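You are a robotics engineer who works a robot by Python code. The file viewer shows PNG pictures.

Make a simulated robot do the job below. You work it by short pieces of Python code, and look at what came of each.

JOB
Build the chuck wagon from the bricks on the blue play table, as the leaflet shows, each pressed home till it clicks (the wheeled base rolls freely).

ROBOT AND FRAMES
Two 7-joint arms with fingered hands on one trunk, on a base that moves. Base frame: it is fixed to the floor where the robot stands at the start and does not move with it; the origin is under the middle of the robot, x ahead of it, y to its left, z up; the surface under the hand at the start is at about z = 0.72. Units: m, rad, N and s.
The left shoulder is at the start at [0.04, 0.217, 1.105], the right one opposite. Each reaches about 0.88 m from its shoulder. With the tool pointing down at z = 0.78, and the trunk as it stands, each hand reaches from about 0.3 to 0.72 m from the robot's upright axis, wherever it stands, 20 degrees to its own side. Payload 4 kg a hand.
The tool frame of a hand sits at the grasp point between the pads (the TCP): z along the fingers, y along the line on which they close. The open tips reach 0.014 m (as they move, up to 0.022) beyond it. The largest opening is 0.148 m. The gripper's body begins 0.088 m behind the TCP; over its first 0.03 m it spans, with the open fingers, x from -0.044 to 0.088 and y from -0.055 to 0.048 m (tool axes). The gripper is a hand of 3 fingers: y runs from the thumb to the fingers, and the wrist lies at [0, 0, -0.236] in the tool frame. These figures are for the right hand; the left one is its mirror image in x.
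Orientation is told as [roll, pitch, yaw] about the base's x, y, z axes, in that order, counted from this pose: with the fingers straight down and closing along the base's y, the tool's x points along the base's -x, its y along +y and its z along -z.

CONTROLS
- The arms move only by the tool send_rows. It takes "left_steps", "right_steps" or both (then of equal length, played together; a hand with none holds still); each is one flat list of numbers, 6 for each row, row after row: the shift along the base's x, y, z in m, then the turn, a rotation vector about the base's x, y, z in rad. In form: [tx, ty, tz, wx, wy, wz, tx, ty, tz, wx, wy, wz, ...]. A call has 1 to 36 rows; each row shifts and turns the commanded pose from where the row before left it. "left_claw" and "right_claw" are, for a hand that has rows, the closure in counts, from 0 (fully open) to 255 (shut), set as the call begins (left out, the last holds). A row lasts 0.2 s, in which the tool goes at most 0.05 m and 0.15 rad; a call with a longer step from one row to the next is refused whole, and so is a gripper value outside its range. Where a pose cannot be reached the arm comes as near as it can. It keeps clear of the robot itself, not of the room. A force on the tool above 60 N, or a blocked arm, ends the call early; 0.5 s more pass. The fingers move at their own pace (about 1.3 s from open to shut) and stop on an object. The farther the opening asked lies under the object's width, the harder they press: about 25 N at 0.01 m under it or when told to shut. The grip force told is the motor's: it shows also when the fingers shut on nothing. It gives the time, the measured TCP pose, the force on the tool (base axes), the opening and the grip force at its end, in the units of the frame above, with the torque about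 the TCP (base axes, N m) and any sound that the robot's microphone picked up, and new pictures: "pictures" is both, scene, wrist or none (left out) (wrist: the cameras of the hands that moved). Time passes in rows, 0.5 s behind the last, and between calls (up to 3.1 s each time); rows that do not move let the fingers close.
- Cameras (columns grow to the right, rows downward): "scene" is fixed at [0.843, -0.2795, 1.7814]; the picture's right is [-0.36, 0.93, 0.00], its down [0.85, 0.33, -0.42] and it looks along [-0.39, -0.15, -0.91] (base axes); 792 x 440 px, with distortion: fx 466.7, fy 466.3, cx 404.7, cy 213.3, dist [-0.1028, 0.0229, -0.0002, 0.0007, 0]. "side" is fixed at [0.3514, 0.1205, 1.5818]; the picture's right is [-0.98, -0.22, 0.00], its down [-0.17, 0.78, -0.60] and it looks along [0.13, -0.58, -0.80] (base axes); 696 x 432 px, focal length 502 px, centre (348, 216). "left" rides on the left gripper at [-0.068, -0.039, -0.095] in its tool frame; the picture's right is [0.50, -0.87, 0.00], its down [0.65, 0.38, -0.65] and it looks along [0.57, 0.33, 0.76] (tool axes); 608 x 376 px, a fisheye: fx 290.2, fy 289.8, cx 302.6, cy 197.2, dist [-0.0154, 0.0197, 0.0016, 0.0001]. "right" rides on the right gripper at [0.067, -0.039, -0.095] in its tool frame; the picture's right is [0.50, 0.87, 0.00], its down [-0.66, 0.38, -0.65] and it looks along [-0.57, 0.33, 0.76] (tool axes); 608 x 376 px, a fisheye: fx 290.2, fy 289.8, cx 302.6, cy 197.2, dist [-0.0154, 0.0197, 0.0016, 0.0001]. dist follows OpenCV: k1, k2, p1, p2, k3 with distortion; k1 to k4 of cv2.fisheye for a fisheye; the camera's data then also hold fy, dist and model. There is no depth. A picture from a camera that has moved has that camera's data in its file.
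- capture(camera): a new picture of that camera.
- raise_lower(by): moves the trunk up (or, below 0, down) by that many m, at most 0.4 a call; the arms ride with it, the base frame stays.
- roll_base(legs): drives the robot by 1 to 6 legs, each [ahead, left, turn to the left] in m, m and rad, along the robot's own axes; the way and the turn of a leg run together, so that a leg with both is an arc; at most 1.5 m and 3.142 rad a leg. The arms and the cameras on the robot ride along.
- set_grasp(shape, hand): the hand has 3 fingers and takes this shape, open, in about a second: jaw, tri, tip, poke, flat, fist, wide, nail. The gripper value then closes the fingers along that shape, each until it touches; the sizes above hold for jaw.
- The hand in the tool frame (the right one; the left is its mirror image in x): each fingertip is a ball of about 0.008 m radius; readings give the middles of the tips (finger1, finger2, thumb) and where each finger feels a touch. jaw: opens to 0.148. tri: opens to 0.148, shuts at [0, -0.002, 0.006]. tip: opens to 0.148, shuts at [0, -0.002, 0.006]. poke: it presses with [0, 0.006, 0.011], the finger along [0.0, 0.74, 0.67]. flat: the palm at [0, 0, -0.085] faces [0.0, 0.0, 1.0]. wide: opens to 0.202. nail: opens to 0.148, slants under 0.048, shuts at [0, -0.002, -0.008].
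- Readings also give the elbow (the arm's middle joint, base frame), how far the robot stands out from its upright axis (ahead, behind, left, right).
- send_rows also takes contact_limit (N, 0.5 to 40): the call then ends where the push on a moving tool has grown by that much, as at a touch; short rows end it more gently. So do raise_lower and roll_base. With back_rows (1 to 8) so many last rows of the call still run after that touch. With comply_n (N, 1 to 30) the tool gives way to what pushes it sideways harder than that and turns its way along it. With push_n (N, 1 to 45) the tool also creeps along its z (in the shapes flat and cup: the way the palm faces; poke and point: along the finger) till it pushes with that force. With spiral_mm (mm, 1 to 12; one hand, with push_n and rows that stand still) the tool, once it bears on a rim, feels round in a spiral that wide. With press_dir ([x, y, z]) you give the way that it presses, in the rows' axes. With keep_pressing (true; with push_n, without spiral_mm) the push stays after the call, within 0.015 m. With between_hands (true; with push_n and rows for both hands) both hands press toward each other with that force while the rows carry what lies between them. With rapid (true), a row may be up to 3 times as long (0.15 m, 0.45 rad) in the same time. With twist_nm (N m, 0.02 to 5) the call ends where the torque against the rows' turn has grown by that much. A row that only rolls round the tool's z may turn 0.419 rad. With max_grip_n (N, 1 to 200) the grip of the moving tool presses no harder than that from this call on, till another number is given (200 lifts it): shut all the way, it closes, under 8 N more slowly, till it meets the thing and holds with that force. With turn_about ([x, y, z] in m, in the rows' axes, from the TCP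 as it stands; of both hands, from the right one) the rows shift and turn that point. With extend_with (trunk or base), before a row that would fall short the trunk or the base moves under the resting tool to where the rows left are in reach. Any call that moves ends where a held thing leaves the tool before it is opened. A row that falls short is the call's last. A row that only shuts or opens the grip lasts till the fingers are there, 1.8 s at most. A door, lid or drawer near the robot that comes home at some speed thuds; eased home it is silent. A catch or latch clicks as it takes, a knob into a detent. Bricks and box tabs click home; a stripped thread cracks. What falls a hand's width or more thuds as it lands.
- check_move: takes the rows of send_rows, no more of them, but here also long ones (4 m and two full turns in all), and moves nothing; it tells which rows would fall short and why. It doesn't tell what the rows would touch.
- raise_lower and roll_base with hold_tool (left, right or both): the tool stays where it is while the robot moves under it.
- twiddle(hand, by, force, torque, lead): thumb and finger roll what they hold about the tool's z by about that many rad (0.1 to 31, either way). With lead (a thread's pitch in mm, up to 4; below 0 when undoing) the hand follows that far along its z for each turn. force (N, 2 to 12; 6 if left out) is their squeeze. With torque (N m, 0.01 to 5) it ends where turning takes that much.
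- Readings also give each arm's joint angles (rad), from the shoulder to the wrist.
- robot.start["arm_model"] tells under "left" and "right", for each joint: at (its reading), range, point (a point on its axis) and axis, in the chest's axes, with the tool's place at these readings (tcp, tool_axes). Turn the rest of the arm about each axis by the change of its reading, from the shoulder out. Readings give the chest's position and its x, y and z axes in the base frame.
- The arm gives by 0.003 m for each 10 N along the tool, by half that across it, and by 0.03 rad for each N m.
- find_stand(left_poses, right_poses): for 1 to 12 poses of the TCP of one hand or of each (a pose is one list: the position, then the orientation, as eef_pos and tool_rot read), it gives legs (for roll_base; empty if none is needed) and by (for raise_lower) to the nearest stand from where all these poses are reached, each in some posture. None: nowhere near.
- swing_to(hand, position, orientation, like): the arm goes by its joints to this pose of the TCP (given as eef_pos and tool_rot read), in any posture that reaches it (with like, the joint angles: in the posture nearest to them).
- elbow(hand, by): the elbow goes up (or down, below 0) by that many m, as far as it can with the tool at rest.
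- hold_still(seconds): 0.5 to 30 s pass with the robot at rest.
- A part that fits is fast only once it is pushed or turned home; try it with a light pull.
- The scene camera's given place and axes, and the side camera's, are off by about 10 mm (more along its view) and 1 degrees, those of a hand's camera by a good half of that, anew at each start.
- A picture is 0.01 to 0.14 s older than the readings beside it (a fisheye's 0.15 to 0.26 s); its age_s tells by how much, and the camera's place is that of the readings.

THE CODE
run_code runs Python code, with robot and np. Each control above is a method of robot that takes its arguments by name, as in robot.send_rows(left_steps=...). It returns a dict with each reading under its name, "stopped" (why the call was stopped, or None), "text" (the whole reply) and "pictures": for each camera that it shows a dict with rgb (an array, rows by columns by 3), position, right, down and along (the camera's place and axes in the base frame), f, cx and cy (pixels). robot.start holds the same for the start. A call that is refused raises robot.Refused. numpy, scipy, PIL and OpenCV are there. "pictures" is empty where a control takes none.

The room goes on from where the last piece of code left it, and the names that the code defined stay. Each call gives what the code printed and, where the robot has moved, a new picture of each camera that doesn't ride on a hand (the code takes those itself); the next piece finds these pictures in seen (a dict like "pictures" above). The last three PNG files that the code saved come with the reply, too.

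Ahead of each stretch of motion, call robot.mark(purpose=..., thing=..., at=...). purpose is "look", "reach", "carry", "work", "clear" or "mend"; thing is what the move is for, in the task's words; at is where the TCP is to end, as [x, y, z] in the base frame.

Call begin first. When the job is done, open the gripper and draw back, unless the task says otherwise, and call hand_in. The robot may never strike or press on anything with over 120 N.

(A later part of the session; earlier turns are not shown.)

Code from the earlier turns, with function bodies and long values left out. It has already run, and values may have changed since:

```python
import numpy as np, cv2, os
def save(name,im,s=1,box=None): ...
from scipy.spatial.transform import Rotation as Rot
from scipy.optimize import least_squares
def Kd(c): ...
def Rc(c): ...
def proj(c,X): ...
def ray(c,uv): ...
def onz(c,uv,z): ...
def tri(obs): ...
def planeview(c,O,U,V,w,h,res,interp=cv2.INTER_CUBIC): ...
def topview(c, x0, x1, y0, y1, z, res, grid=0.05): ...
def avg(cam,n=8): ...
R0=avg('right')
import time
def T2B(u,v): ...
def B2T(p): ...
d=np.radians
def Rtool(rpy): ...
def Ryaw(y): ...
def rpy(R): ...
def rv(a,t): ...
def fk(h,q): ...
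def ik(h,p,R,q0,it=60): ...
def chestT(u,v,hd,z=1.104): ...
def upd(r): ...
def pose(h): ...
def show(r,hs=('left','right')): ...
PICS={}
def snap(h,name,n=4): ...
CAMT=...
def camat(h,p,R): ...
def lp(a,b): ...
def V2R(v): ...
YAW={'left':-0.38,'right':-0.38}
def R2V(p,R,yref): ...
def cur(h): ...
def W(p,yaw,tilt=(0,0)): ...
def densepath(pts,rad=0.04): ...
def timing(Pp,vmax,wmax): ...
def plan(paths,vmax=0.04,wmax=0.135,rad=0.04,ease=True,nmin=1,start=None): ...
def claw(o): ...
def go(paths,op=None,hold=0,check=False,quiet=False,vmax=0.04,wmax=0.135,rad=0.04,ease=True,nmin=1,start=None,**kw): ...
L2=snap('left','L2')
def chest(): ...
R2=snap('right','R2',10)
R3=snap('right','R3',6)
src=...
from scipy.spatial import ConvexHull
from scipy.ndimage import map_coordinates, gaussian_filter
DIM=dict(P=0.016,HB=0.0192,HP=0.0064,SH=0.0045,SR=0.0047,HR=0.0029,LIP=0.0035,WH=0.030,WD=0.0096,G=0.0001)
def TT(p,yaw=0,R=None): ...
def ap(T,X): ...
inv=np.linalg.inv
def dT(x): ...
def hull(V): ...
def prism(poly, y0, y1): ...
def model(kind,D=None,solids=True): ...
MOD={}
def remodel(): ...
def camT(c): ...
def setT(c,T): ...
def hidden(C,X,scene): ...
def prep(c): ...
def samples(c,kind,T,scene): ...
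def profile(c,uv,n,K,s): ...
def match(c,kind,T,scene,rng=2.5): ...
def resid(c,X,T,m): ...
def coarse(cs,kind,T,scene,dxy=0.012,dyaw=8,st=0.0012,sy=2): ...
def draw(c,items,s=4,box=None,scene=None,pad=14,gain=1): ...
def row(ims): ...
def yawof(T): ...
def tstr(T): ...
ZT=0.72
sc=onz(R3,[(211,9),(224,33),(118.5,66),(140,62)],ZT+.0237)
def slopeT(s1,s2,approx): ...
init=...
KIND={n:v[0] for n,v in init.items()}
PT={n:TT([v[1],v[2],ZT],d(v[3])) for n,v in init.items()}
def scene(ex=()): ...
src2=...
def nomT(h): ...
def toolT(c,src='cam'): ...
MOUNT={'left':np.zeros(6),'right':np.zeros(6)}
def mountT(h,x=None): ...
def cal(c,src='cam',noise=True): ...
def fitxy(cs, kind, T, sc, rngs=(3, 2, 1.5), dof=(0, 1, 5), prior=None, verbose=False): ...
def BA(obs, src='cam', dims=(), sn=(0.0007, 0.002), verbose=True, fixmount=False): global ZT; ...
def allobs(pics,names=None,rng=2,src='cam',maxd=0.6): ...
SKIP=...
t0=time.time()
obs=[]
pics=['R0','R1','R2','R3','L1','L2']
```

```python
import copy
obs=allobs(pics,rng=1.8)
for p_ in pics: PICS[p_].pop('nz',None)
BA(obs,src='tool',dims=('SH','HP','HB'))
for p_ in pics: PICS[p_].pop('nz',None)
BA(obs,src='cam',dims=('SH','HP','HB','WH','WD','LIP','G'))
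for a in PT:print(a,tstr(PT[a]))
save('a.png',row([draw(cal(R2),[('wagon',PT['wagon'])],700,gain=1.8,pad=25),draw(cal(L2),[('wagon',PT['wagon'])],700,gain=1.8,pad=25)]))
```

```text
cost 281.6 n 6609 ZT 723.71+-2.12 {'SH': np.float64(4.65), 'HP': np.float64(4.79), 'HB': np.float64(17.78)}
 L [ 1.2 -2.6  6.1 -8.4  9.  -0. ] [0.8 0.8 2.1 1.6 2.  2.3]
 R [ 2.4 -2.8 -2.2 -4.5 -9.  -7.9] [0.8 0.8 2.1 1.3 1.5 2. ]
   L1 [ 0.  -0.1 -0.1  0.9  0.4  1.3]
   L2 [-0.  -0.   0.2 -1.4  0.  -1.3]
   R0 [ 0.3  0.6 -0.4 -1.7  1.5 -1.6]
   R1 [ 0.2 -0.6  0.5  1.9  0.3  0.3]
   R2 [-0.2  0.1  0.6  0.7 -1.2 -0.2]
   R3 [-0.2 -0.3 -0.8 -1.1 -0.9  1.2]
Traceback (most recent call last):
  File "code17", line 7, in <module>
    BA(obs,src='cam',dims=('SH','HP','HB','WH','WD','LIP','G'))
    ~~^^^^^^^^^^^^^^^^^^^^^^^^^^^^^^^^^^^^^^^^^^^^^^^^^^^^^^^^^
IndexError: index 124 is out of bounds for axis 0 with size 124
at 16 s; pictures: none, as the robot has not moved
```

```python
src=src.replace("for p,q in segs:\n        n=max(2,int(round(np.linalg.norm(q-p)/0.0032+.2)));","for si,(p,q) in enumerate(segs):\n        n=NS.setdefault((kind,si),max(2,int(round(np.linalg.norm(q-p)/0.0032+.2))));").replace("def TT(p","NS={}\ndef TT(p",1)
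D_=dict(DIM);open('vis.py','w').write(src);exec(src);DIM.update(D_);remodel()
src2=src2.replace("    return camT(c)@inv(nomT(c['hand'])) if src=='cam' else TT(c['tp'],R=c['tR'])","""    A=camT(c)@inv(nomT(c['hand']));B=TT(c['tp'],R=c['tR'])
    if src=='cam':return A
    if src=='tool':return B
    return TT((A[:3,3]+B[:3,3])/2,R=Rot.from_matrix([A[:3,:3],B[:3,:3]]).mean().as_matrix())""").replace("src='cam'","src='avg'")
M_=dict(MOUNT);open('vis2.py','w').write(src2);exec(src2);MOUNT.update(M_)
CAMT['right']=(np.array([0.0675,-0.039,-0.095]),CAMT['right'][1]);CAMT['left']=(np.array([-0.0675,-0.039,-0.095]),CAMT['left'][1])
BA(allobs(pics,rng=3),dims=('SH','HP','HB'))
BA(allobs(pics,rng=1.8),dims=('SH','HP','HB','WH','WD','LIP','G'))
for a in PT:print(a,tstr(PT[a]))
def drawtips(c,s=2.5,rad=0.008):
    cc=setT(c,mountT(c['hand']));im=cv2.resize(c['rgb'],None,fx=s,fy=s,interpolation=cv2.INTER_CUBIC)
    for tip in c['tips']:
        v=tip-cc['position'];v/=np.linalg.norm(v);a=np.cross(v,[0,0,1]);a/=np.linalg.norm(a);b=np.cross(v,a)
        for rr,col in((rad,(255,0,255)),(0.0002,(255,0,0))):
            q=proj(cc,[tip+rr*(a*np.cos(t)+b*np.sin(t)) for t in np.linspace(0,6.3,40)])
            cv2.polylines(im,[(((q+.5)*s-.5)*16).astype(np.int32)],True,col,1,cv2.LINE_AA,4)
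    return im
save('a.png',np.r_[drawtips(R3)[180:],drawtips(L2)[180:]])
```

```text
cost 402.8 n 6724 ZT 722.24+-2.13 {'SH': np.float64(4.39), 'HP': np.float64(4.81), 'HB': np.float64(17.87)}
 L [ 1.9 -2.8  7.5 -8.5  9.4 -1. ] [0.8 0.8 2.1 1.6 2.  2.3]
 R [ 2.6 -4.  -1.3 -4.  -8.6 -8.8] [0.8 0.9 2.1 1.3 1.6 2. ]
   L1 [-0.   0.1 -0.1 -0.5  0.7  1.4]
   L2 [ 0.1 -0.2  0.3 -0.  -0.2 -1.3]
   R0 [ 0.7  0.2 -0.4 -1.4  2.1 -1.2]
   R1 [ 0.1 -0.6  0.4  1.7 -0.1 -0. ]
   R2 [-0.5  0.1  0.5  0.6 -1.3 -0.6]
   R3 [-0.2  0.2 -0.5 -1.1 -1.1  1.4]
cost 288.7 n 6624 ZT 722.24+-2.22 {'SH': np.float64(4.39), 'HP': np.float64(4.81), 'HB': np.float64(17.87), 'WH': np.float64(30.17), 'WD': np.float64(9.6), 'LIP': np.float64(5.71), 'G': np.float64(0.1)}
 L [ 1.9 -2.8  7.5 -8.5  9.4 -1. ] [0.8 0.8 2.1 1.6 2.  2.3]
 R [ 2.6 -4.  -1.3 -4.  -8.6 -8.8] [0.8 0.9 2.1 1.3 1.6 2. ]
   L1 [-0.   0.1 -0.1 -0.5  0.7  1.4]
   L2 [ 0.1 -0.2  0.3 -0.  -0.2 -1.3]
   R0 [ 0.7  0.2 -0.4 -1.4  2.1 -1.2]
   R1 [ 0.1 -0.6  0.4  1.7 -0.1 -0. ]
   R2 [-0.5  0.1  0.5  0.6 -1.3 -0.6]
   R3 [-0.2  0.2 -0.5 -1.1 -1.1  1.4]
plateL [ 563.  -165.7  722.2] yaw 36.7 tilt [0. 0.]
plateR [ 347.5 -719.2  722.2] yaw 24.8 tilt [0. 0.]
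green [ 394.9 -596.8  722.2] yaw 21.5 tilt [0. 0.]
blue [ 499.  -573.9  722.2] yaw 52.2 tilt [0. 0.]
red [ 501.5 -632.2  722.2] yaw 13.3 tilt [0. 0.]
rplate [ 464.8 -705.9  722.2] yaw 105.6 tilt [0. 0.]
p26 [ 521.4 -494.5  722.2] yaw 105.4 tilt [0. 0.]
n16 [ 444.  -378.6  722.2] yaw 51.1 tilt [0. 0.]
f16 [ 685.3 -376.2  722.2] yaw 85.4 tilt [0. 0.]
brown [ 390.4 -503.4  722.2] yaw 20.9 tilt [0. 0.]
archn [ 490.9 -240.9  722.2] yaw 65.0 tilt [0. 0.]
archm [ 673.6 -242.2  722.2] yaw 108.9 tilt [0. 0.]
archf [ 799.6 -406.9  722.2] yaw 29.3 tilt [0. 0.]
sa [ 577.2 -247.7  722.2] yaw -109.8 tilt [0. 0.]
sb [ 724.5 -300.6  722.2] yaw -107.7 tilt [0. 0.]
wagon [ 573.5 -351.6  722.2] yaw 75.4 tilt [0. 0.]
cone [ 723.  -409.2  722.2] yaw 68.6 tilt [0. 0.]
sd [ 355.7 -801.   722.2] yaw -14.3 tilt [0. 0.]
sc [ 412.2 -816.1  722.2] yaw 51.8 tilt [0. 0.]
at 16 s; pictures: a.png
```

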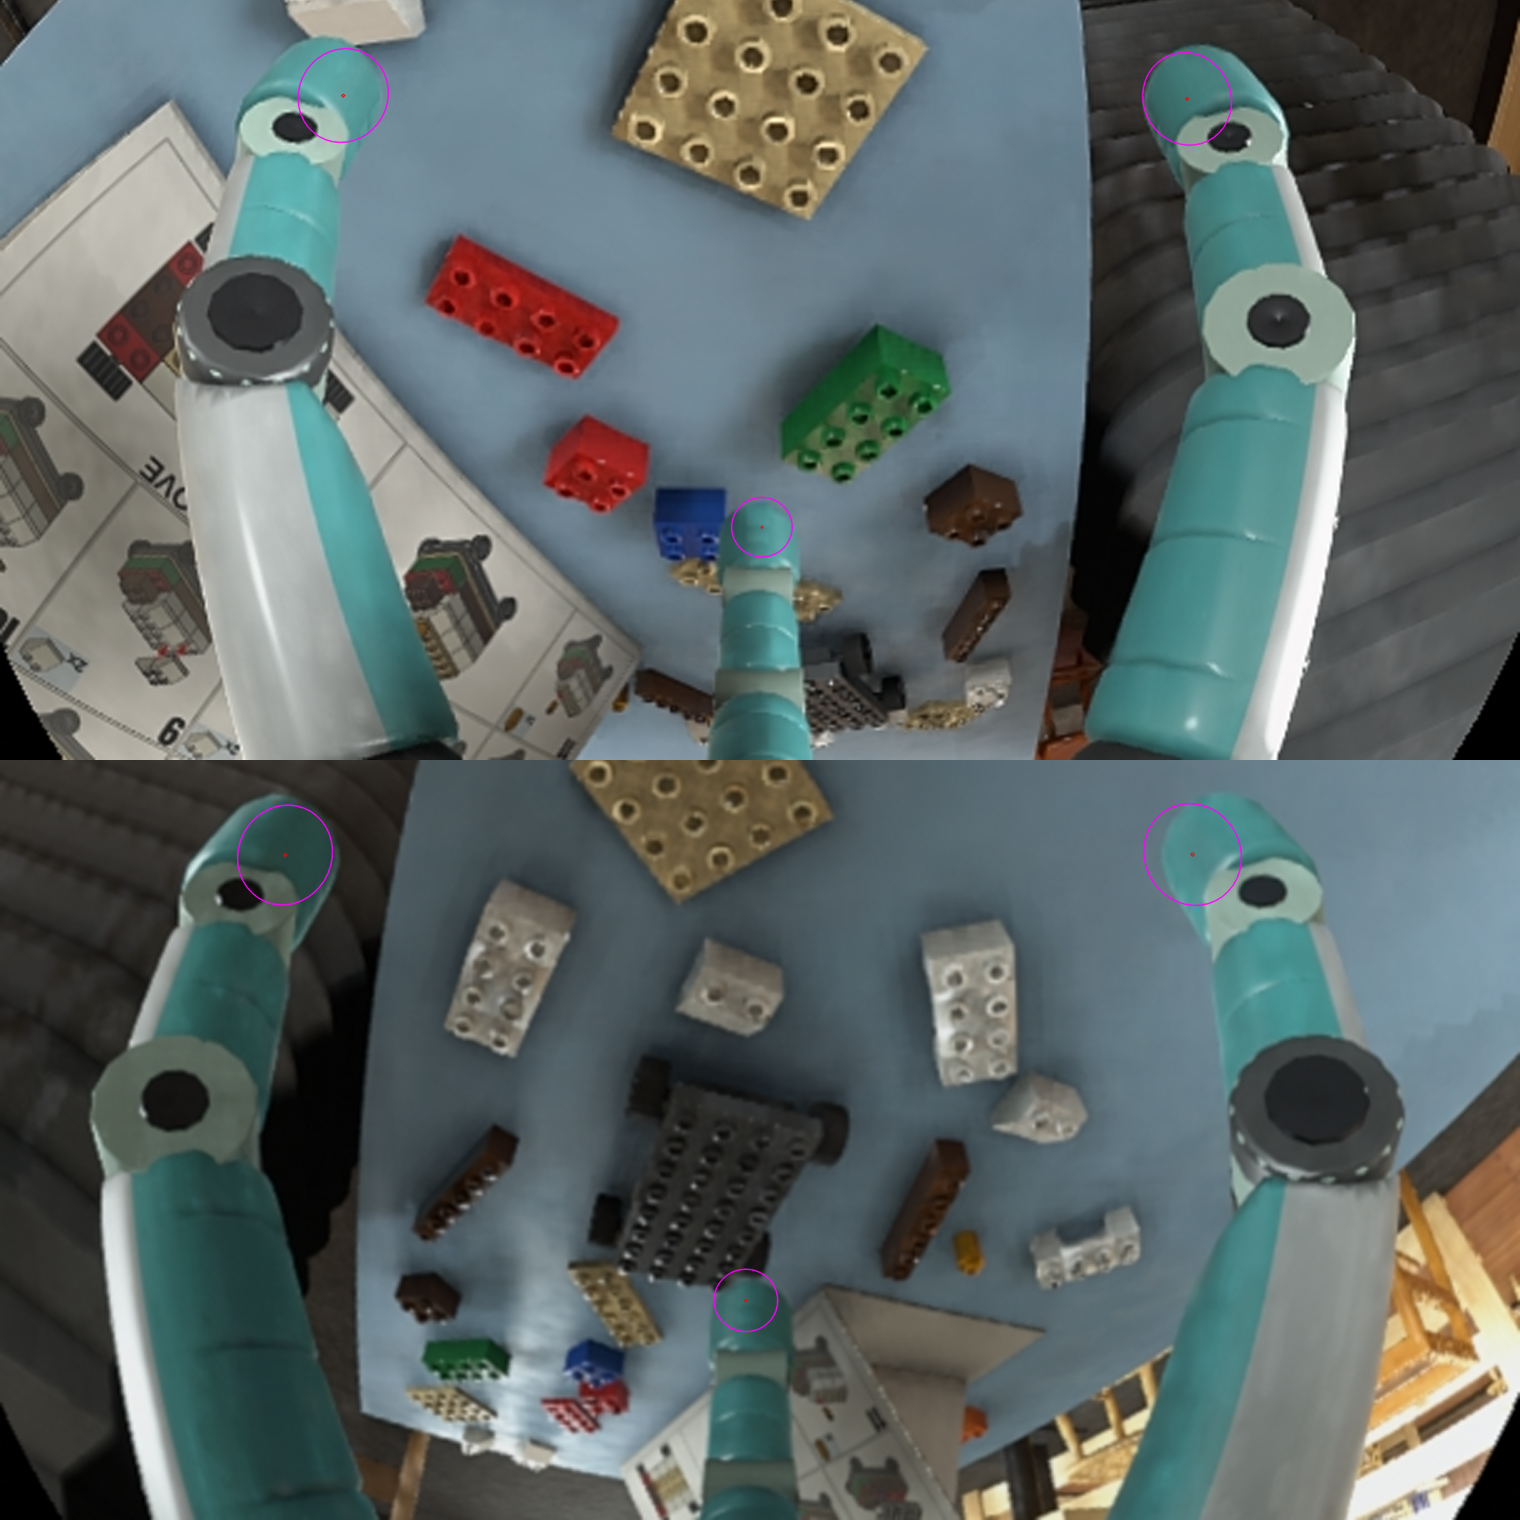

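```python
def dot(c,uv,r=9):
    x,y=int(uv[0]),int(uv[1]);g=c['rgb'][y-r:y+r+1,x-r-4:x+r+5].astype(float)[...,1];hi=np.percentile(g,75);lo=np.percentile(g,10)
    m=(g<(hi+lo)/2).astype(np.uint8);n,lb=cv2.connectedComponents(m);m=lb==lb[r,r+4]
    ys,xs=np.nonzero(m);return np.array([xs.mean()+x-r-4,ys.mean()+y-r]),m.sum()
for nm,us in(('R0',[(117,122),(491,126)]),('R1',[(117,122),(491,126)]),('R3',[(117,122),(491,126)]),('L1',[(96,125),(505,124)]),('L2',[(96,125),(505,124)])):
    print(nm,[dot(PICS[nm],u) for u in us])
def f2mid(c,rows):
    lab=prep(c)['lab'];out=[]
    for y in rows:
        g=np.linalg.norm(np.gradient(lab[y-1:y+2].mean(0),axis=0),axis=1)
        e=[]
        for a,b in((279,292),(311,324)):
            k=a+g[a:b].argmax();e.append(k+.5*(g[k-1]-g[k+1])/(g[k-1]-2*g[k]+g[k+1]))
        out.append((y,round(np.mean(e),1),round(e[1]-e[0],1)))
    return out
for nm in('R0','R1','L1','L2'):print(nm,np.array(f2mid(PICS[nm],[285,290,295,300,320,330,340,360,370])).tolist())
```

```text
R0 [(array([117.53757225, 122.61849711]), np.int64(173)), (array([490.96987952, 126.47590361]), np.int64(166))]
R1 [(array([117.57894737, 122.57309942]), np.int64(171)), (array([491.21637427, 126.50292398]), np.int64(171))]
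R3 [(array([117.52873563, 122.57471264]), np.int64(174)), (array([491.0239521 , 126.49700599]), np.int64(167))]
L1 [(array([ 95.51515152, 125.44444444]), np.int64(198)), (array([504.14354067, 124.09090909]), np.int64(209))]
L2 [(array([ 95.76595745, 125.30319149]), np.int64(188)), (array([504.53960396, 124.07425743]), np.int64(202))]
R0 [[285.0, 302.6, 30.9], [290.0, 302.5, 31.3], [295.0, 302.7, 32.7], [300.0, 304.3, 30.1], [320.0, 303.0, 30.8], [330.0, 299.9, 37.9], [340.0, 302.9, 34.2], [360.0, 303.1, 38.6], [370.0, 299.1, 33.4]]
R1 [[285.0, 302.6, 30.8], [290.0, 302.4, 31.8], [295.0, 302.5, 32.8], [300.0, 301.2, 31.0], [320.0, 303.0, 31.2], [330.0, 303.1, 31.6], [340.0, 303.1, 33.7], [360.0, 303.0, 37.9], [370.0, 308.6, 56.8]]
L1 [[285.0, 300.3, 25.6], [290.0, 300.3, 30.8], [295.0, 300.5, 33.5], [300.0, 300.3, 33.9], [320.0, 300.2, 30.5], [330.0, 300.1, 32.9], [340.0, 303.0, 40.4], [360.0, 299.3, 38.6], [370.0, 299.5, 39.2]]
L2 [[285.0, 298.5, 26.8], [290.0, 299.8, 30.2], [295.0, 300.0, 32.5], [300.0, 300.0, 33.3], [320.0, 299.9, 28.1], [330.0, 299.6, 31.7], [340.0, 299.6, 32.7], [360.0, 299.5, 37.7], [370.0, 299.9, 38.1]]
at 16 s; pictures: none, as the robot has not moved
```

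```python
src3=r'''
def GN(f,x0,it=8,eps=1e-3):
    x=x0.copy();r=f(x);lam=1e-6
    for k in range(it):
        J=np.empty((len(r),len(x)))
        for j in range(len(x)):
            y=x.copy();y[j]+=eps;J[:,j]=(f(y)-r)/eps
        H=J.T@J;g=J.T@r;c0=r@r
        for _ in range(8):
            y=x-np.linalg.solve(H+lam*np.diag(np.diag(H))+1e-9*np.eye(len(x)),g);ry=f(y)
            if ry@ry<c0:x,r=y,ry;lam/=5;break
            lam=max(lam*10,1e-6)
        if c0-r@r<0.02:break
    class S:pass
    s=S();s.x=x;s.fun=r;s.jac=J;s.cost=r@r/2;return s
FOBS={'right':dict(th=(117.55,122.6),f1=(491.05,126.5),mid=(302.55,303.05,303.0)),'left':dict(th=(504.3,124.08),f1=(95.65,125.37),mid=(300.2,299.9,299.5))}
FD=np.array([88.,9,-12])
def fingres(mt,fd):
    rho,b,z=fd*1e-3;r=[]
    for h,sg in(('right',1),('left',-1)):
        c=setT(PICS['R0'],mt[h]);m=np.array([sg,1,1])
        X=np.array([[b,-rho,z],[.866*rho+.5*b,.5*rho-.866*b,z]]+[[-.866*q,.5*q,zz] for q,zz in((.084,.003),(.081,-.03),(.072,-.05))])*m
        uv=proj(c,X);o=FOBS[h];r+=[(uv[0]-o['th'])/.7,(uv[1]-o['f1'])/.7,(uv[2:,0]-o['mid'])/.7]
    return np.r_[np.concatenate(r),(fd-[88,9,-12])/4]
EXTRA=[]
'''
open('vis3.py','w').write(src3);exec(src3)
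src2=src2.replace("for a in an])]\n    o1","for a in an]),FD]\n    o1").replace("return np.r_[r,pm,","return np.r_[r,pm,fingres({'left':mountT('left',x[:6]*1e-3),'right':mountT('right',x[6:12]*1e-3)},x[-3:]),[e(x) for e in EXTRA],").replace("s=least_squares(f,x0,method='lm',max_nfev=len(x0)*12,xtol=1e-6,ftol=1e-5);x=s.x;","s=GN(f,x0);x=s.x;FD[:]=x[-3:];")
M_=dict(MOUNT);open('vis2.py','w').write(src2);exec(src2);MOUNT.update(M_)
BA(allobs(pics,rng=1.8),dims=('SH','HP','HB','WH','WD','LIP','G'))
BA(allobs(pics,rng=1.5),dims=('SH','HP','HB','WH','WD','LIP','G'))
print(FD,fingres({h:mountT(h) for h in MOUNT},FD).round(1))
for a in ['plateR','plateL','wagon']:print(a,tstr(PT[a]))
save('a.png',row([draw(cal(R2),[('wagon',PT['wagon'])],700,gain=1.8,pad=25),draw(cal(L2),[('wagon',PT['wagon'])],700,gain=1.8,pad=25)]))
```

```text
cost 285.7 n 6641 ZT 723.64+-1.92 {'SH': np.float64(4.43), 'HP': np.float64(5.05), 'HB': np.float64(18.02), 'WH': np.float64(30.17), 'WD': np.float64(8.68), 'LIP': np.float64(6.2), 'G': np.float64(0.23)}
 L [ 1.5 -0.7  7.4 -6.9 11.8 -1.2] [0.6 0.4 1.8 1.5 1.8 1.5]
 R [ 2.5 -3.1 -2.1 -4.2 -8.3 -9.1] [0.6 0.4 1.9 1.3 1.5 1.3]
   L1 [ 0.5 -0.7  0.1  0.1  1.2  0.4]
   L2 [ 0.3 -0.7  0.  -0.7 -0.7 -1.8]
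   R0 [ 0.7  0.1 -0.2 -0.8  2.1 -0.9]
   R1 [ 0.2 -0.5  0.5  1.4  0.2 -0.2]
   R2 [-0.2  0.3  0.5  1.  -1.2 -0.7]
   R3 [-0.8  0.2 -0.7 -1.5 -1.6  1. ]
cost 259.4 n 6544 ZT 723.61+-1.92 {'SH': np.float64(4.42), 'HP': np.float64(5.08), 'HB': np.float64(18.06), 'WH': np.float64(30.19), 'WD': np.float64(8.64), 'LIP': np.float64(6.24), 'G': np.float64(0.23)}
 L [ 1.6 -0.6  7.4 -6.8 11.7 -1.2] [0.6 0.4 1.8 1.5 1.8 1.5]
 R [ 2.5 -3.1 -2.2 -4.1 -8.2 -9.1] [0.6 0.4 1.9 1.3 1.5 1.3]
   L1 [ 0.5 -0.7  0.1  0.2  1.2  0.4]
   L2 [ 0.3 -0.7  0.  -0.7 -0.8 -1.8]
   R0 [ 0.7  0.1 -0.2 -0.7  2.1 -0.8]
   R1 [ 0.2 -0.5  0.5  1.4  0.2 -0.2]
   R2 [-0.2  0.3  0.5  1.  -1.1 -0.8]
   R3 [-0.7  0.2 -0.7 -1.5 -1.7  1. ]
[ 81.08627218   2.90711996 -12.6971675 ] [ 0.2  0.2  0.4 -0.2  0.1 -0.6 -0.3 -0.6  0.6 -0.5 -0.6 -0.1 -0.1  0.
 -1.7 -1.5 -0.2]
plateR [ 347.4 -718.3  723.6] yaw 24.8 tilt [0. 0.]
plateL [ 562.1 -166.3  723.6] yaw 36.8 tilt [0. 0.]
wagon [ 572.5 -351.7  723.6] yaw 75.5 tilt [0. 0.]
at 16 s; pictures: a.png
```

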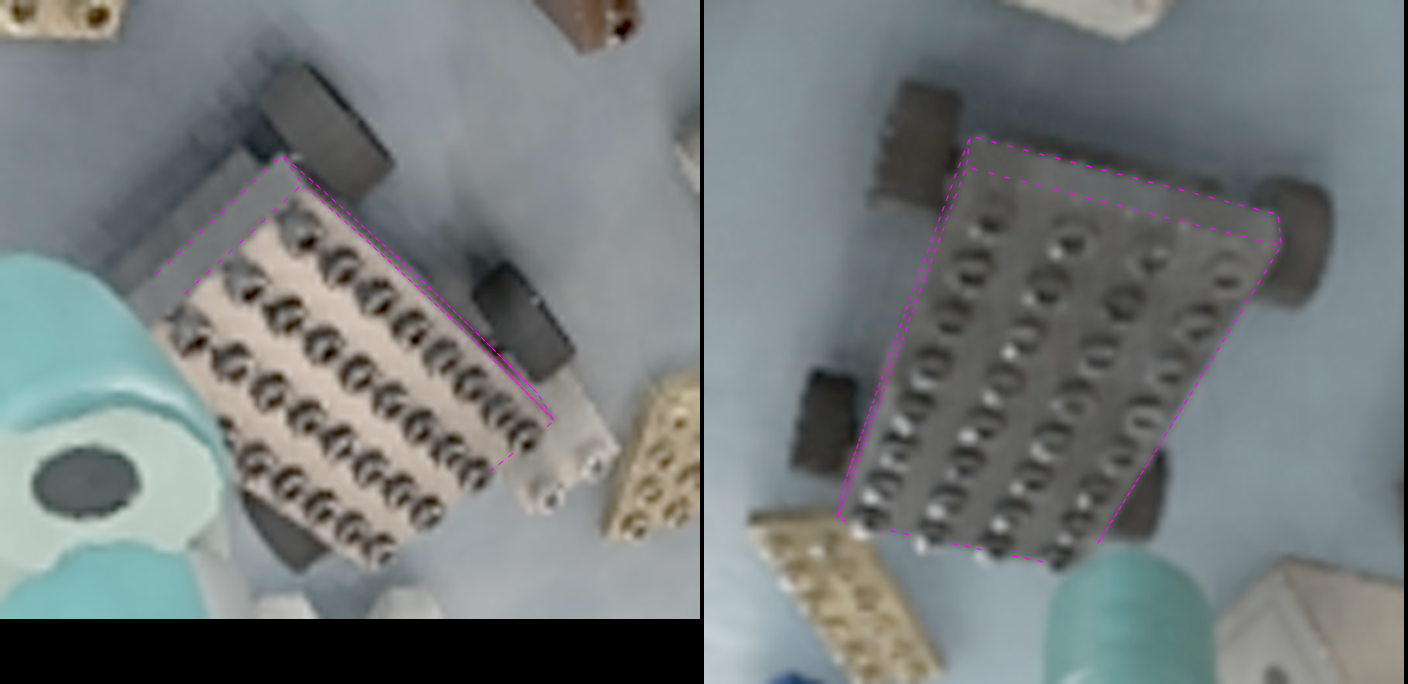

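```python
def Vof(T,h): return R2V(T[:3,3],T[:3,:3],YAW[h])
def Tof(v): return TT(v[:3],R=V2R(v))
def graspV(Tp,yaw,xc,yc,z):
    R=Ryaw(yaw);p=Tp[:3,3]-R@[xc,yc,0];return np.r_[p[:2],z,yaw,0,0]
def down(h,dist,lim=3,step=0.002,**kw):
    n=int(np.ceil(dist/step));r=upd(robot.send_rows(**{h+'_steps':[0,0,-dist/n,0,0,0]*n},contact_limit=lim,**kw));show(r,[h]);return r
def still(h,n=1,op=None,**kw):
    a={h+'_steps':[0.]*6*n}
    if op is not None:a[h+'_claw']=claw(op)
    r=upd(robot.send_rows(**a,**kw));show(r,[h]);return r
def fing(r,h):
    print({k:v for k,v in r.items() if k.startswith(h) and ('finger' in k or 'touch' in k)})
g=graspV(PT['plateR'],yawof(PT['plateR']),0,-0.005,ZT+0.014+0.008)
robot.mark(purpose='reach',thing='right tan 4x4 plate',at=[float(g[0]),float(g[1]),ZT+0.014])
r=go({'right':[g+[0,0,0.02,0,0,0],g]},op={'right':0.094},start={'right':Vof(cal(R3)['tool'],'right')},vmax=0.02)
r=down('right',0.016,2.5);print(r['text'])
R4=snap('right','R4');save('a.png',draw(cal(R4),scene(),2.5,(0,0,608,376)))
```

```text
t=17.1 stopped=None
  right p [ 0.3458 -0.7128  0.7452] rot [-0.2  0.3 24.8] F [0.4, 0.0, 0.3] open 0.0933 gf 0.0 q [ 1.36  1.26 -1.8   2.29 -2.37  1.55  1.39]
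   miss mm [ 0.5  1.  -0.4] deg [-0.1  -0.35  0.22]
t=19.0 stopped=stopped in row 7 (right hand): the force on the tool changed by as much as was asked; the commanded pose now lies on the row's line, as far along as the tool got
  right p [ 0.3447 -0.7142  0.7342] rot [-0.2  0.2 24.8] F [0.4, -0.7, 0.7] open 0.094 gf 0.0 q [ 1.34  1.25 -1.8   2.27 -2.38  1.52  1.4 ]
t: 19.0
left_eef_pos: [0.579, -0.1628, 0.8704]
left_tool_rot: [-0.005, -0.001, 2.182]
left_wrist_force: [-0.2, -0.6, 0.5]
left_ft_torque: [-0.04, 0.02, -0.01]
left_opening: 0.1478
left_gripper_force: 0.0
left_shape: jaw
left_fingertips: [[-0.0715, 0.041, 0.0053], [0.0707, 0.0404, 0.0064], [0.0, -0.0813, 0.0058]]
left_joint angles: [1.478, 1.072, -1.435, 2.4, -2.234, 2.014, 1.648]
left_elbow: [0.5848, 0.1183, 1.0896]
right_eef_pos: [0.3447, -0.7142, 0.7342]
right_tool_rot: [-0.003, 0.004, 0.432]
right_wrist_force: [0.4, -0.7, 0.7]
right_ft_torque: [0.01, -0.02, -0.03]
right_opening: 0.094
right_gripper_force: 0.0
right_shape: jaw
right_fingertips: [[0.0467, 0.0272, 0.0061], [-0.047, 0.0273, 0.0054], [-0.0002, -0.0548, 0.0065]]
right_touch: [-, [-0.0501, 0.0285, 0.0152], -]
right_joint angles: [1.335, 1.25, -1.805, 2.274, -2.384, 1.522, 1.4]
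right_elbow: [0.126, -0.8592, 1.0645]
right joints allow a turn about the tool's z of: [1.745, -4.538]
trunk travel left (down, up): [-0.274, 0.232]
robot x, y, heading: [0.1634, -0.2784, -0.378]
stands out: [0.401, 0.276, 0.588, 0.624]
chest position: [0.1695, -0.2808, 1.1047]
chest axes: [[0.9283, -0.3719, -0.0033], [0.3719, 0.9283, 0.0004], [0.0029, -0.0016, 1.0]]
stopped in row 7 (right hand): the force on the tool changed by as much as was asked; the commanded pose now lies on the row's line, as far along as the tool got
at 19 s; pictures: scene, side, a.png
```

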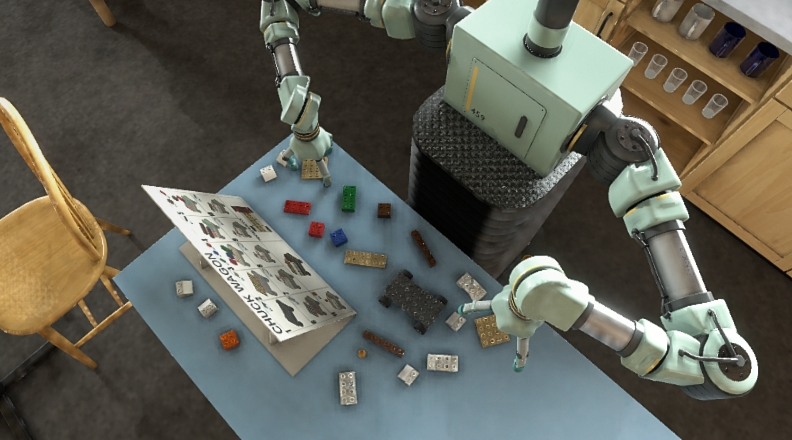

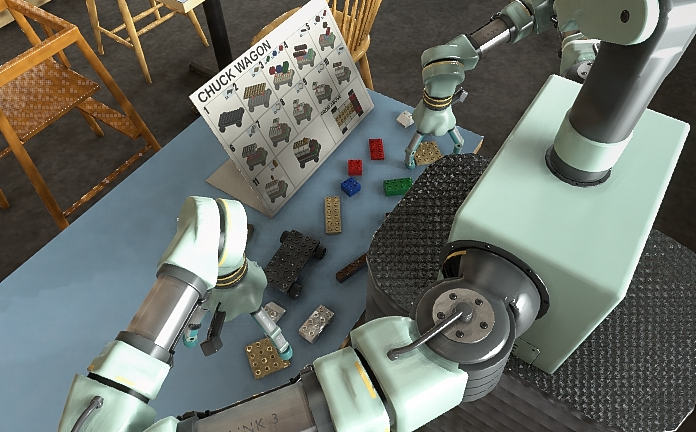

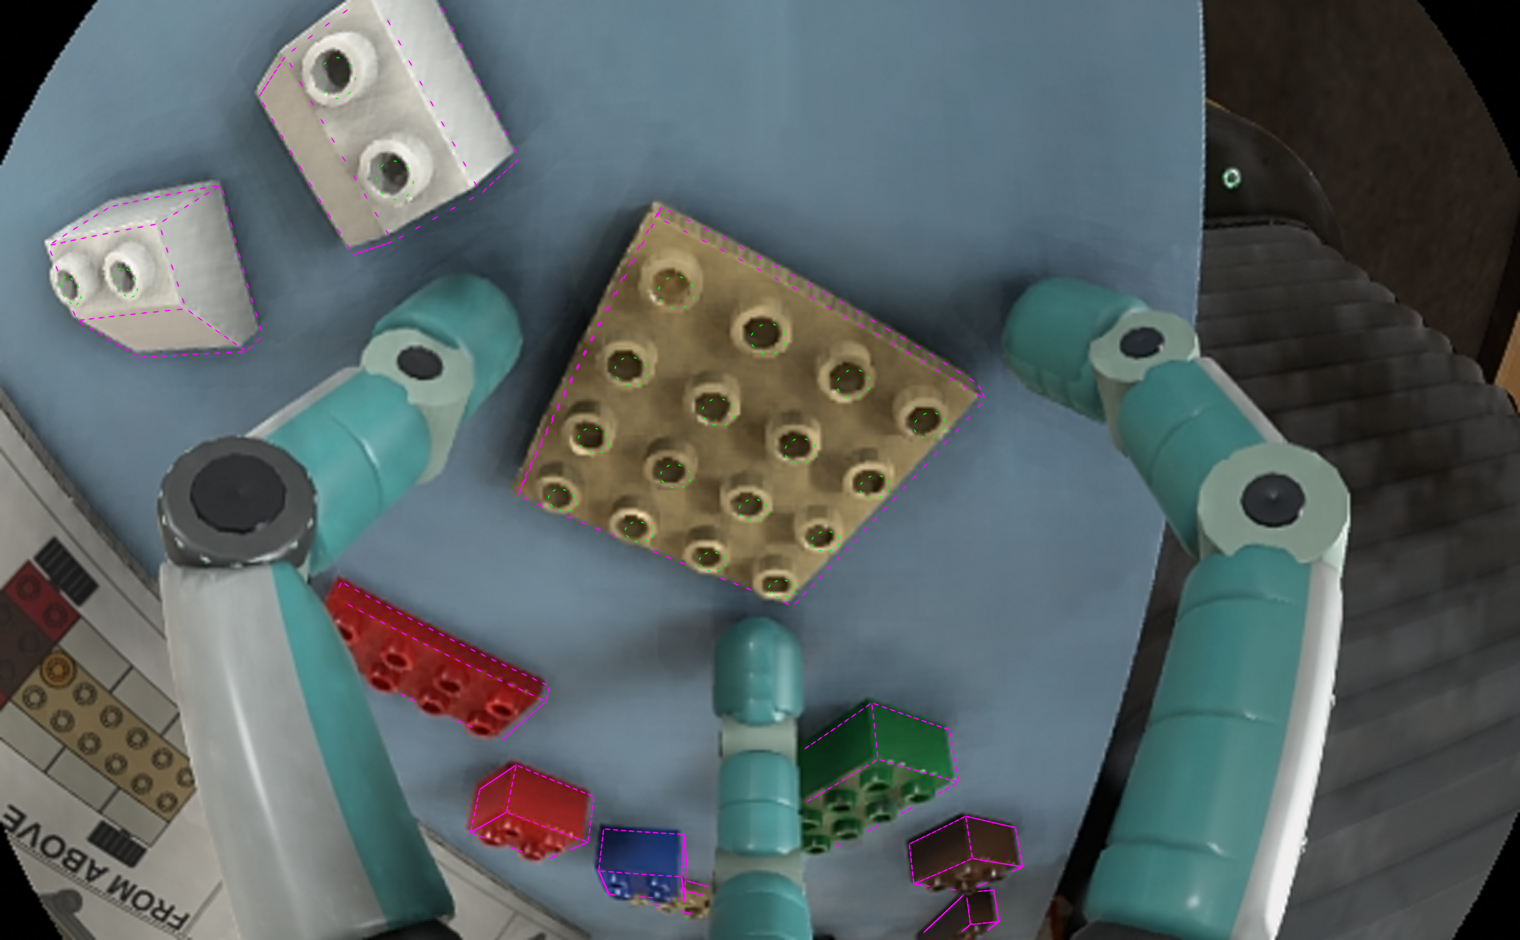

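```python
EXTRA[:]=[lambda x:(x[12]-719.6)/0.4]
src3=src3.replace("(fd-[88,9,-12])/4","(fd-[80,8,-18])/[8,2,8]").replace("EXTRA=[]","");exec(src3);open('vis3.py','w').write(src3)
SKIP|={('R4',a) for a in['archf','cone','sb','archm','f16','wagon','sa','plateL','p26','archn']}
pics.append('R4')
BA(allobs(pics,rng=3.5),dims=('SH','HP','HB'));BA(allobs(pics,rng=1.8),dims=('SH','HP','HB','LIP','G','HR'))
print(FD)
c=cal(R4);print(tstr(inv(c['tool'])@PT['plateR']))
r=upd(robot.send_rows(right_steps=[0,0,0.0004,0,0,0]+[0]*6*4,right_claw=255,max_grip_n=15));show(r,['right']);fing(r,'right');print(r['text'].split('\n')[-1])
R5=snap('right','R5');save('a.png',draw(cal(R5),scene(),3,(60,40,560,330)))
```

```text
cost 453.6 n 7606 ZT 719.76+-0.39 {'SH': np.float64(4.32), 'HP': np.float64(5.38), 'HB': np.float64(18.32)}
 L [ 1.3 -0.7 10.4 -6.6 11.3 -1.6] [0.5 0.4 0.6 1.5 1.8 1.4]
 R [ 2.6 -3.2  1.4 -4.4 -9.  -9.8] [0.5 0.3 0.6 1.1 1.3 1.2]
   L1 [ 0.5 -0.5  0.3 -0.2  1.1  0.5]
   L2 [ 0.5 -1.   0.4 -0.5 -0.5 -2. ]
   R0 [ 0.6 -0.  -0.2 -0.3  2.4 -0.7]
   R1 [ 0.1 -0.7  0.5  1.8  0.   0.2]
   R2 [ 0.3 -0.3  0.4  1.2 -0.1 -1. ]
   R3 [-0.8 -0.2 -0.5 -1.2 -1.2  1.5]
   R4 [-0.3  0.9 -0.3 -1.  -1.9 -2. ]
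cost 314.8 n 7434 ZT 719.77+-0.39 {'SH': np.float64(4.29), 'HP': np.float64(5.47), 'HB': np.float64(18.38), 'LIP': np.float64(6.44), 'G': np.float64(0.25), 'HR': np.float64(2.74)}
 L [ 1.4 -0.6 10.3 -6.5 11.  -1.6] [0.5 0.4 0.6 1.5 1.8 1.4]
 R [ 2.5 -3.1  1.4 -4.3 -9.  -9.7] [0.5 0.3 0.6 1.1 1.3 1.2]
   L1 [ 0.5 -0.5  0.3 -0.2  1.1  0.5]
   L2 [ 0.5 -1.   0.3 -0.5 -0.6 -2. ]
   R0 [ 0.7 -0.1 -0.2 -0.3  2.4 -0.7]
   R1 [ 0.1 -0.6  0.5  1.7 -0.   0.3]
   R2 [ 0.4 -0.3  0.4  1.1  0.  -0.9]
   R3 [-0.9 -0.3 -0.5 -1.2 -1.3  1.3]
   R4 [-0.4  0.9 -0.4 -0.8 -1.8 -1.9]
[ 78.40607541   7.2395883  -14.62740323]
[-0.2 -6.3 14.8] yaw -180.0 tilt [ 0.1 -0.1]
t=21.0 stopped=None
  right p [ 0.3451 -0.712   0.7358] rot [-0.2  0.3 24.8] F [1.4, -0.3, 2.4] open 0.0648 gf 5.3 q [ 1.34  1.25 -1.8   2.28 -2.39  1.53  1.4 ]
{'right_fingertips': [[0.0345, 0.0194, 0.0059], [-0.0367, 0.0194, 0.0052], [-0.0001, -0.0386, 0.0066]], 'right_touch': [[0.0313, 0.0183, 0.0101], [-0.0328, 0.0201, 0.0101], [0.0, -0.0351, 0.0104]]}
chest axes: [[0.9283, -0.3718, -0.0032], [0.3718, 0.9283, 0.0002], [0.0029, -0.0013, 1.0]]
at 21 s; pictures: scene, side, a.png
```

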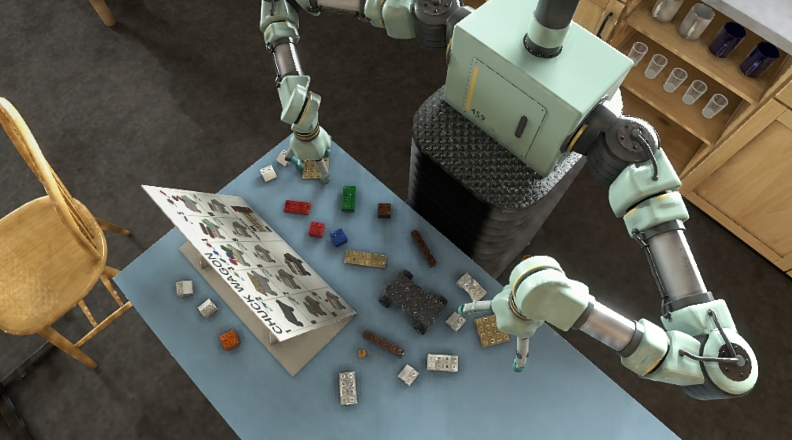

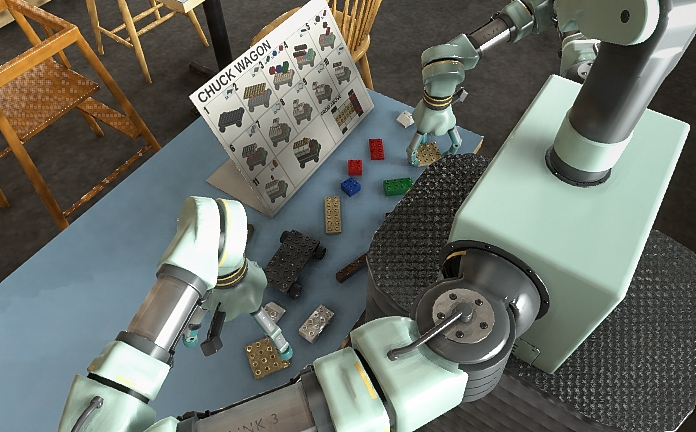

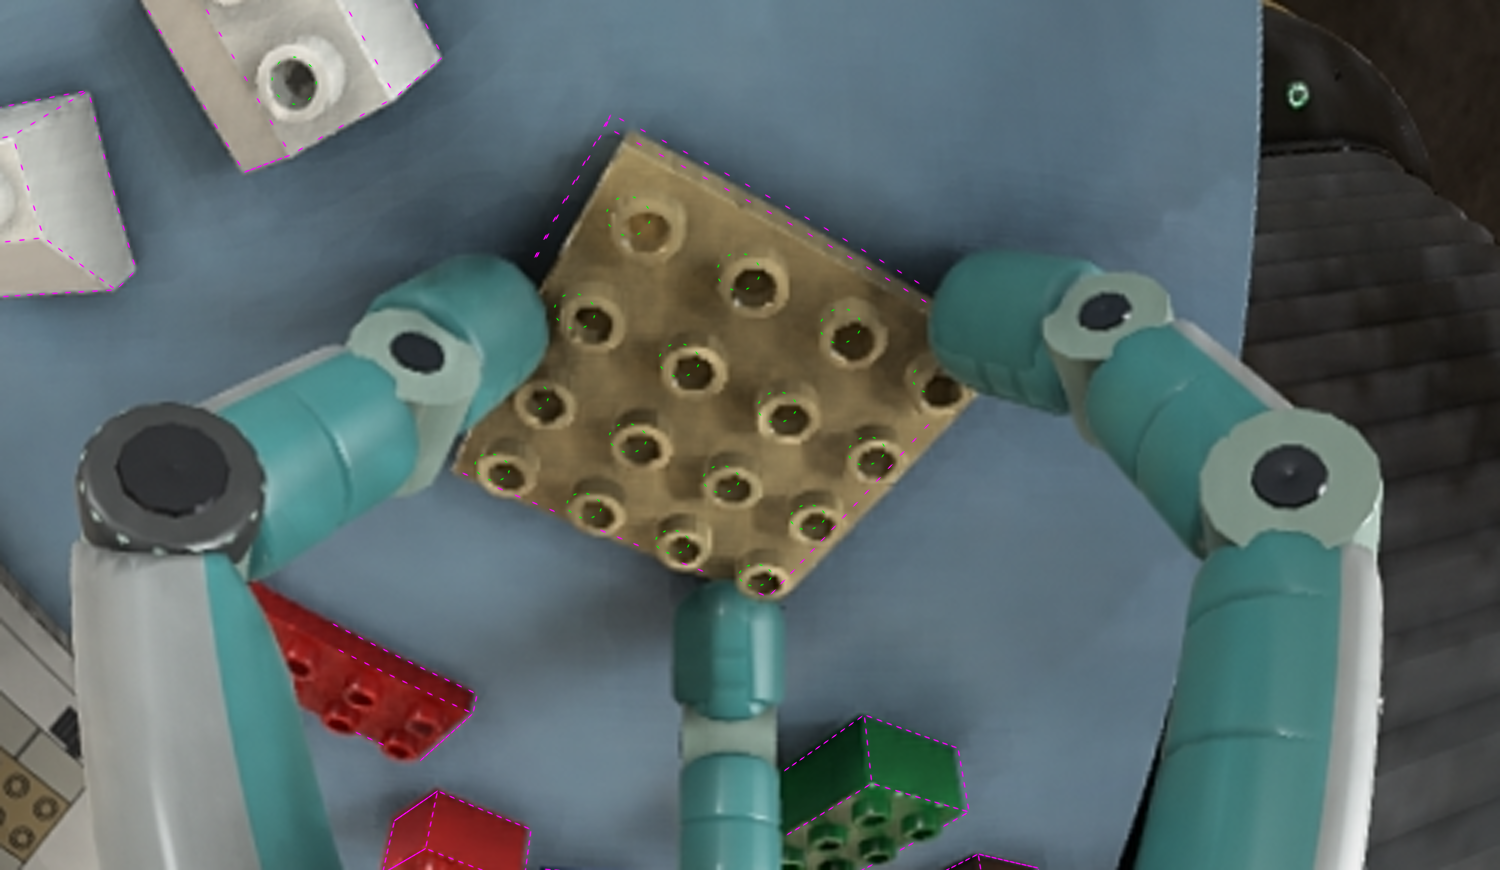

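```python
def fview(c,which,b=0.0,res=0.0001,r0=-0.005,r1=0.1,z0=-0.06,z1=0.025):
    h=c['hand'];sg=1 if h=='right' else -1;cc=setT(c,mountT(h));m=np.array([sg,1,1])
    u,t={'th':([0,-1,0],[1,0,0]),'f1':([.866,.5,0],[.5,-.866,0])}[which];u=np.array(u)*m;t=np.array(t)*m
    im=planeview(cc,u*r0+t*b+[0,0,z0],u,[0,0,1],r1-r0,z1-z0,res).copy()
    for rr in np.arange(0,r1,.01):
        for zz in np.arange(np.ceil(z0*100)/100,z1,.01):cv2.drawMarker(im,(int((rr-r0)/res),int((zz-z0)/res)),(255,255,0),cv2.MARKER_CROSS,5,1)
    tip=c['tips'][2 if which=='th' else 0];cv2.circle(im,(int((tip@u-r0)/res),int((tip[2]-z0)/res)),int(.008/res),(255,0,255),1)
    return im
def dotpos(c,uv,which,b=0.0075):
    cc=setT(c,mountT(c['hand']));u,t={'th':([0,-1,0],[1,0,0]),'f1':([.866,.5,0],[.5,-.866,0])}[which]
    dd=ray(cc,uv)[0];X=cc['position']+dd*(b-cc['position']@t)/(dd@t);return np.round([X@u*1e3,X[2]*1e3],1)
for c,a,b_,m1,m2 in((R3,(117.5,122.6),(491,126.5),(102,196),(511,200)),(R4,(167.5,145),(456.5,136.5),(95,196),(509,199.5)),(R5,(199,157),(428,143.5),(118,196),(490,198.5))):
    print(c['tips'][2],c['tips'][0],dotpos(c,dot(c,a)[0],'th'),dotpos(c,dot(c,b_)[0],'f1'),dotpos(c,m1,'th',.011),dotpos(c,m2,'f1',.01))
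save('a.png',np.r_[row([fview(c,'th',0,.00015,0.02,0.1) for c in(R3,R4,R5)]),row([fview(c,'f1',0,.00015,0.02,0.1) for c in(R3,R4,R5)])])
save('b.png',row([cv2.resize(c['rgb'][220:330,270:335],None,fx=7,fy=7,interpolation=cv2.INTER_CUBIC) for c in(R3,R4,R5)]))
```

```text
[-0.0006 -0.0821  0.0058] [0.0714 0.0408 0.0062] [ 78.4 -15.1] [ 78.1 -14.9] [ 64.9 -48.7] [ 65.8 -48.6]
[-0.0002 -0.0548  0.0065] [0.0467 0.0272 0.0061] [ 58.  -15.1] [ 64.7 -12.5] [ 66.5 -49.6] [ 65.4 -48.1]
[-0.0001 -0.0386  0.0066] [0.0345 0.0194 0.0059] [ 46.3 -14.4] [54.2 -9.6] [ 61.2 -46.5] [ 61.  -45.3]
at 21 s; pictures: a.png, b.png
```

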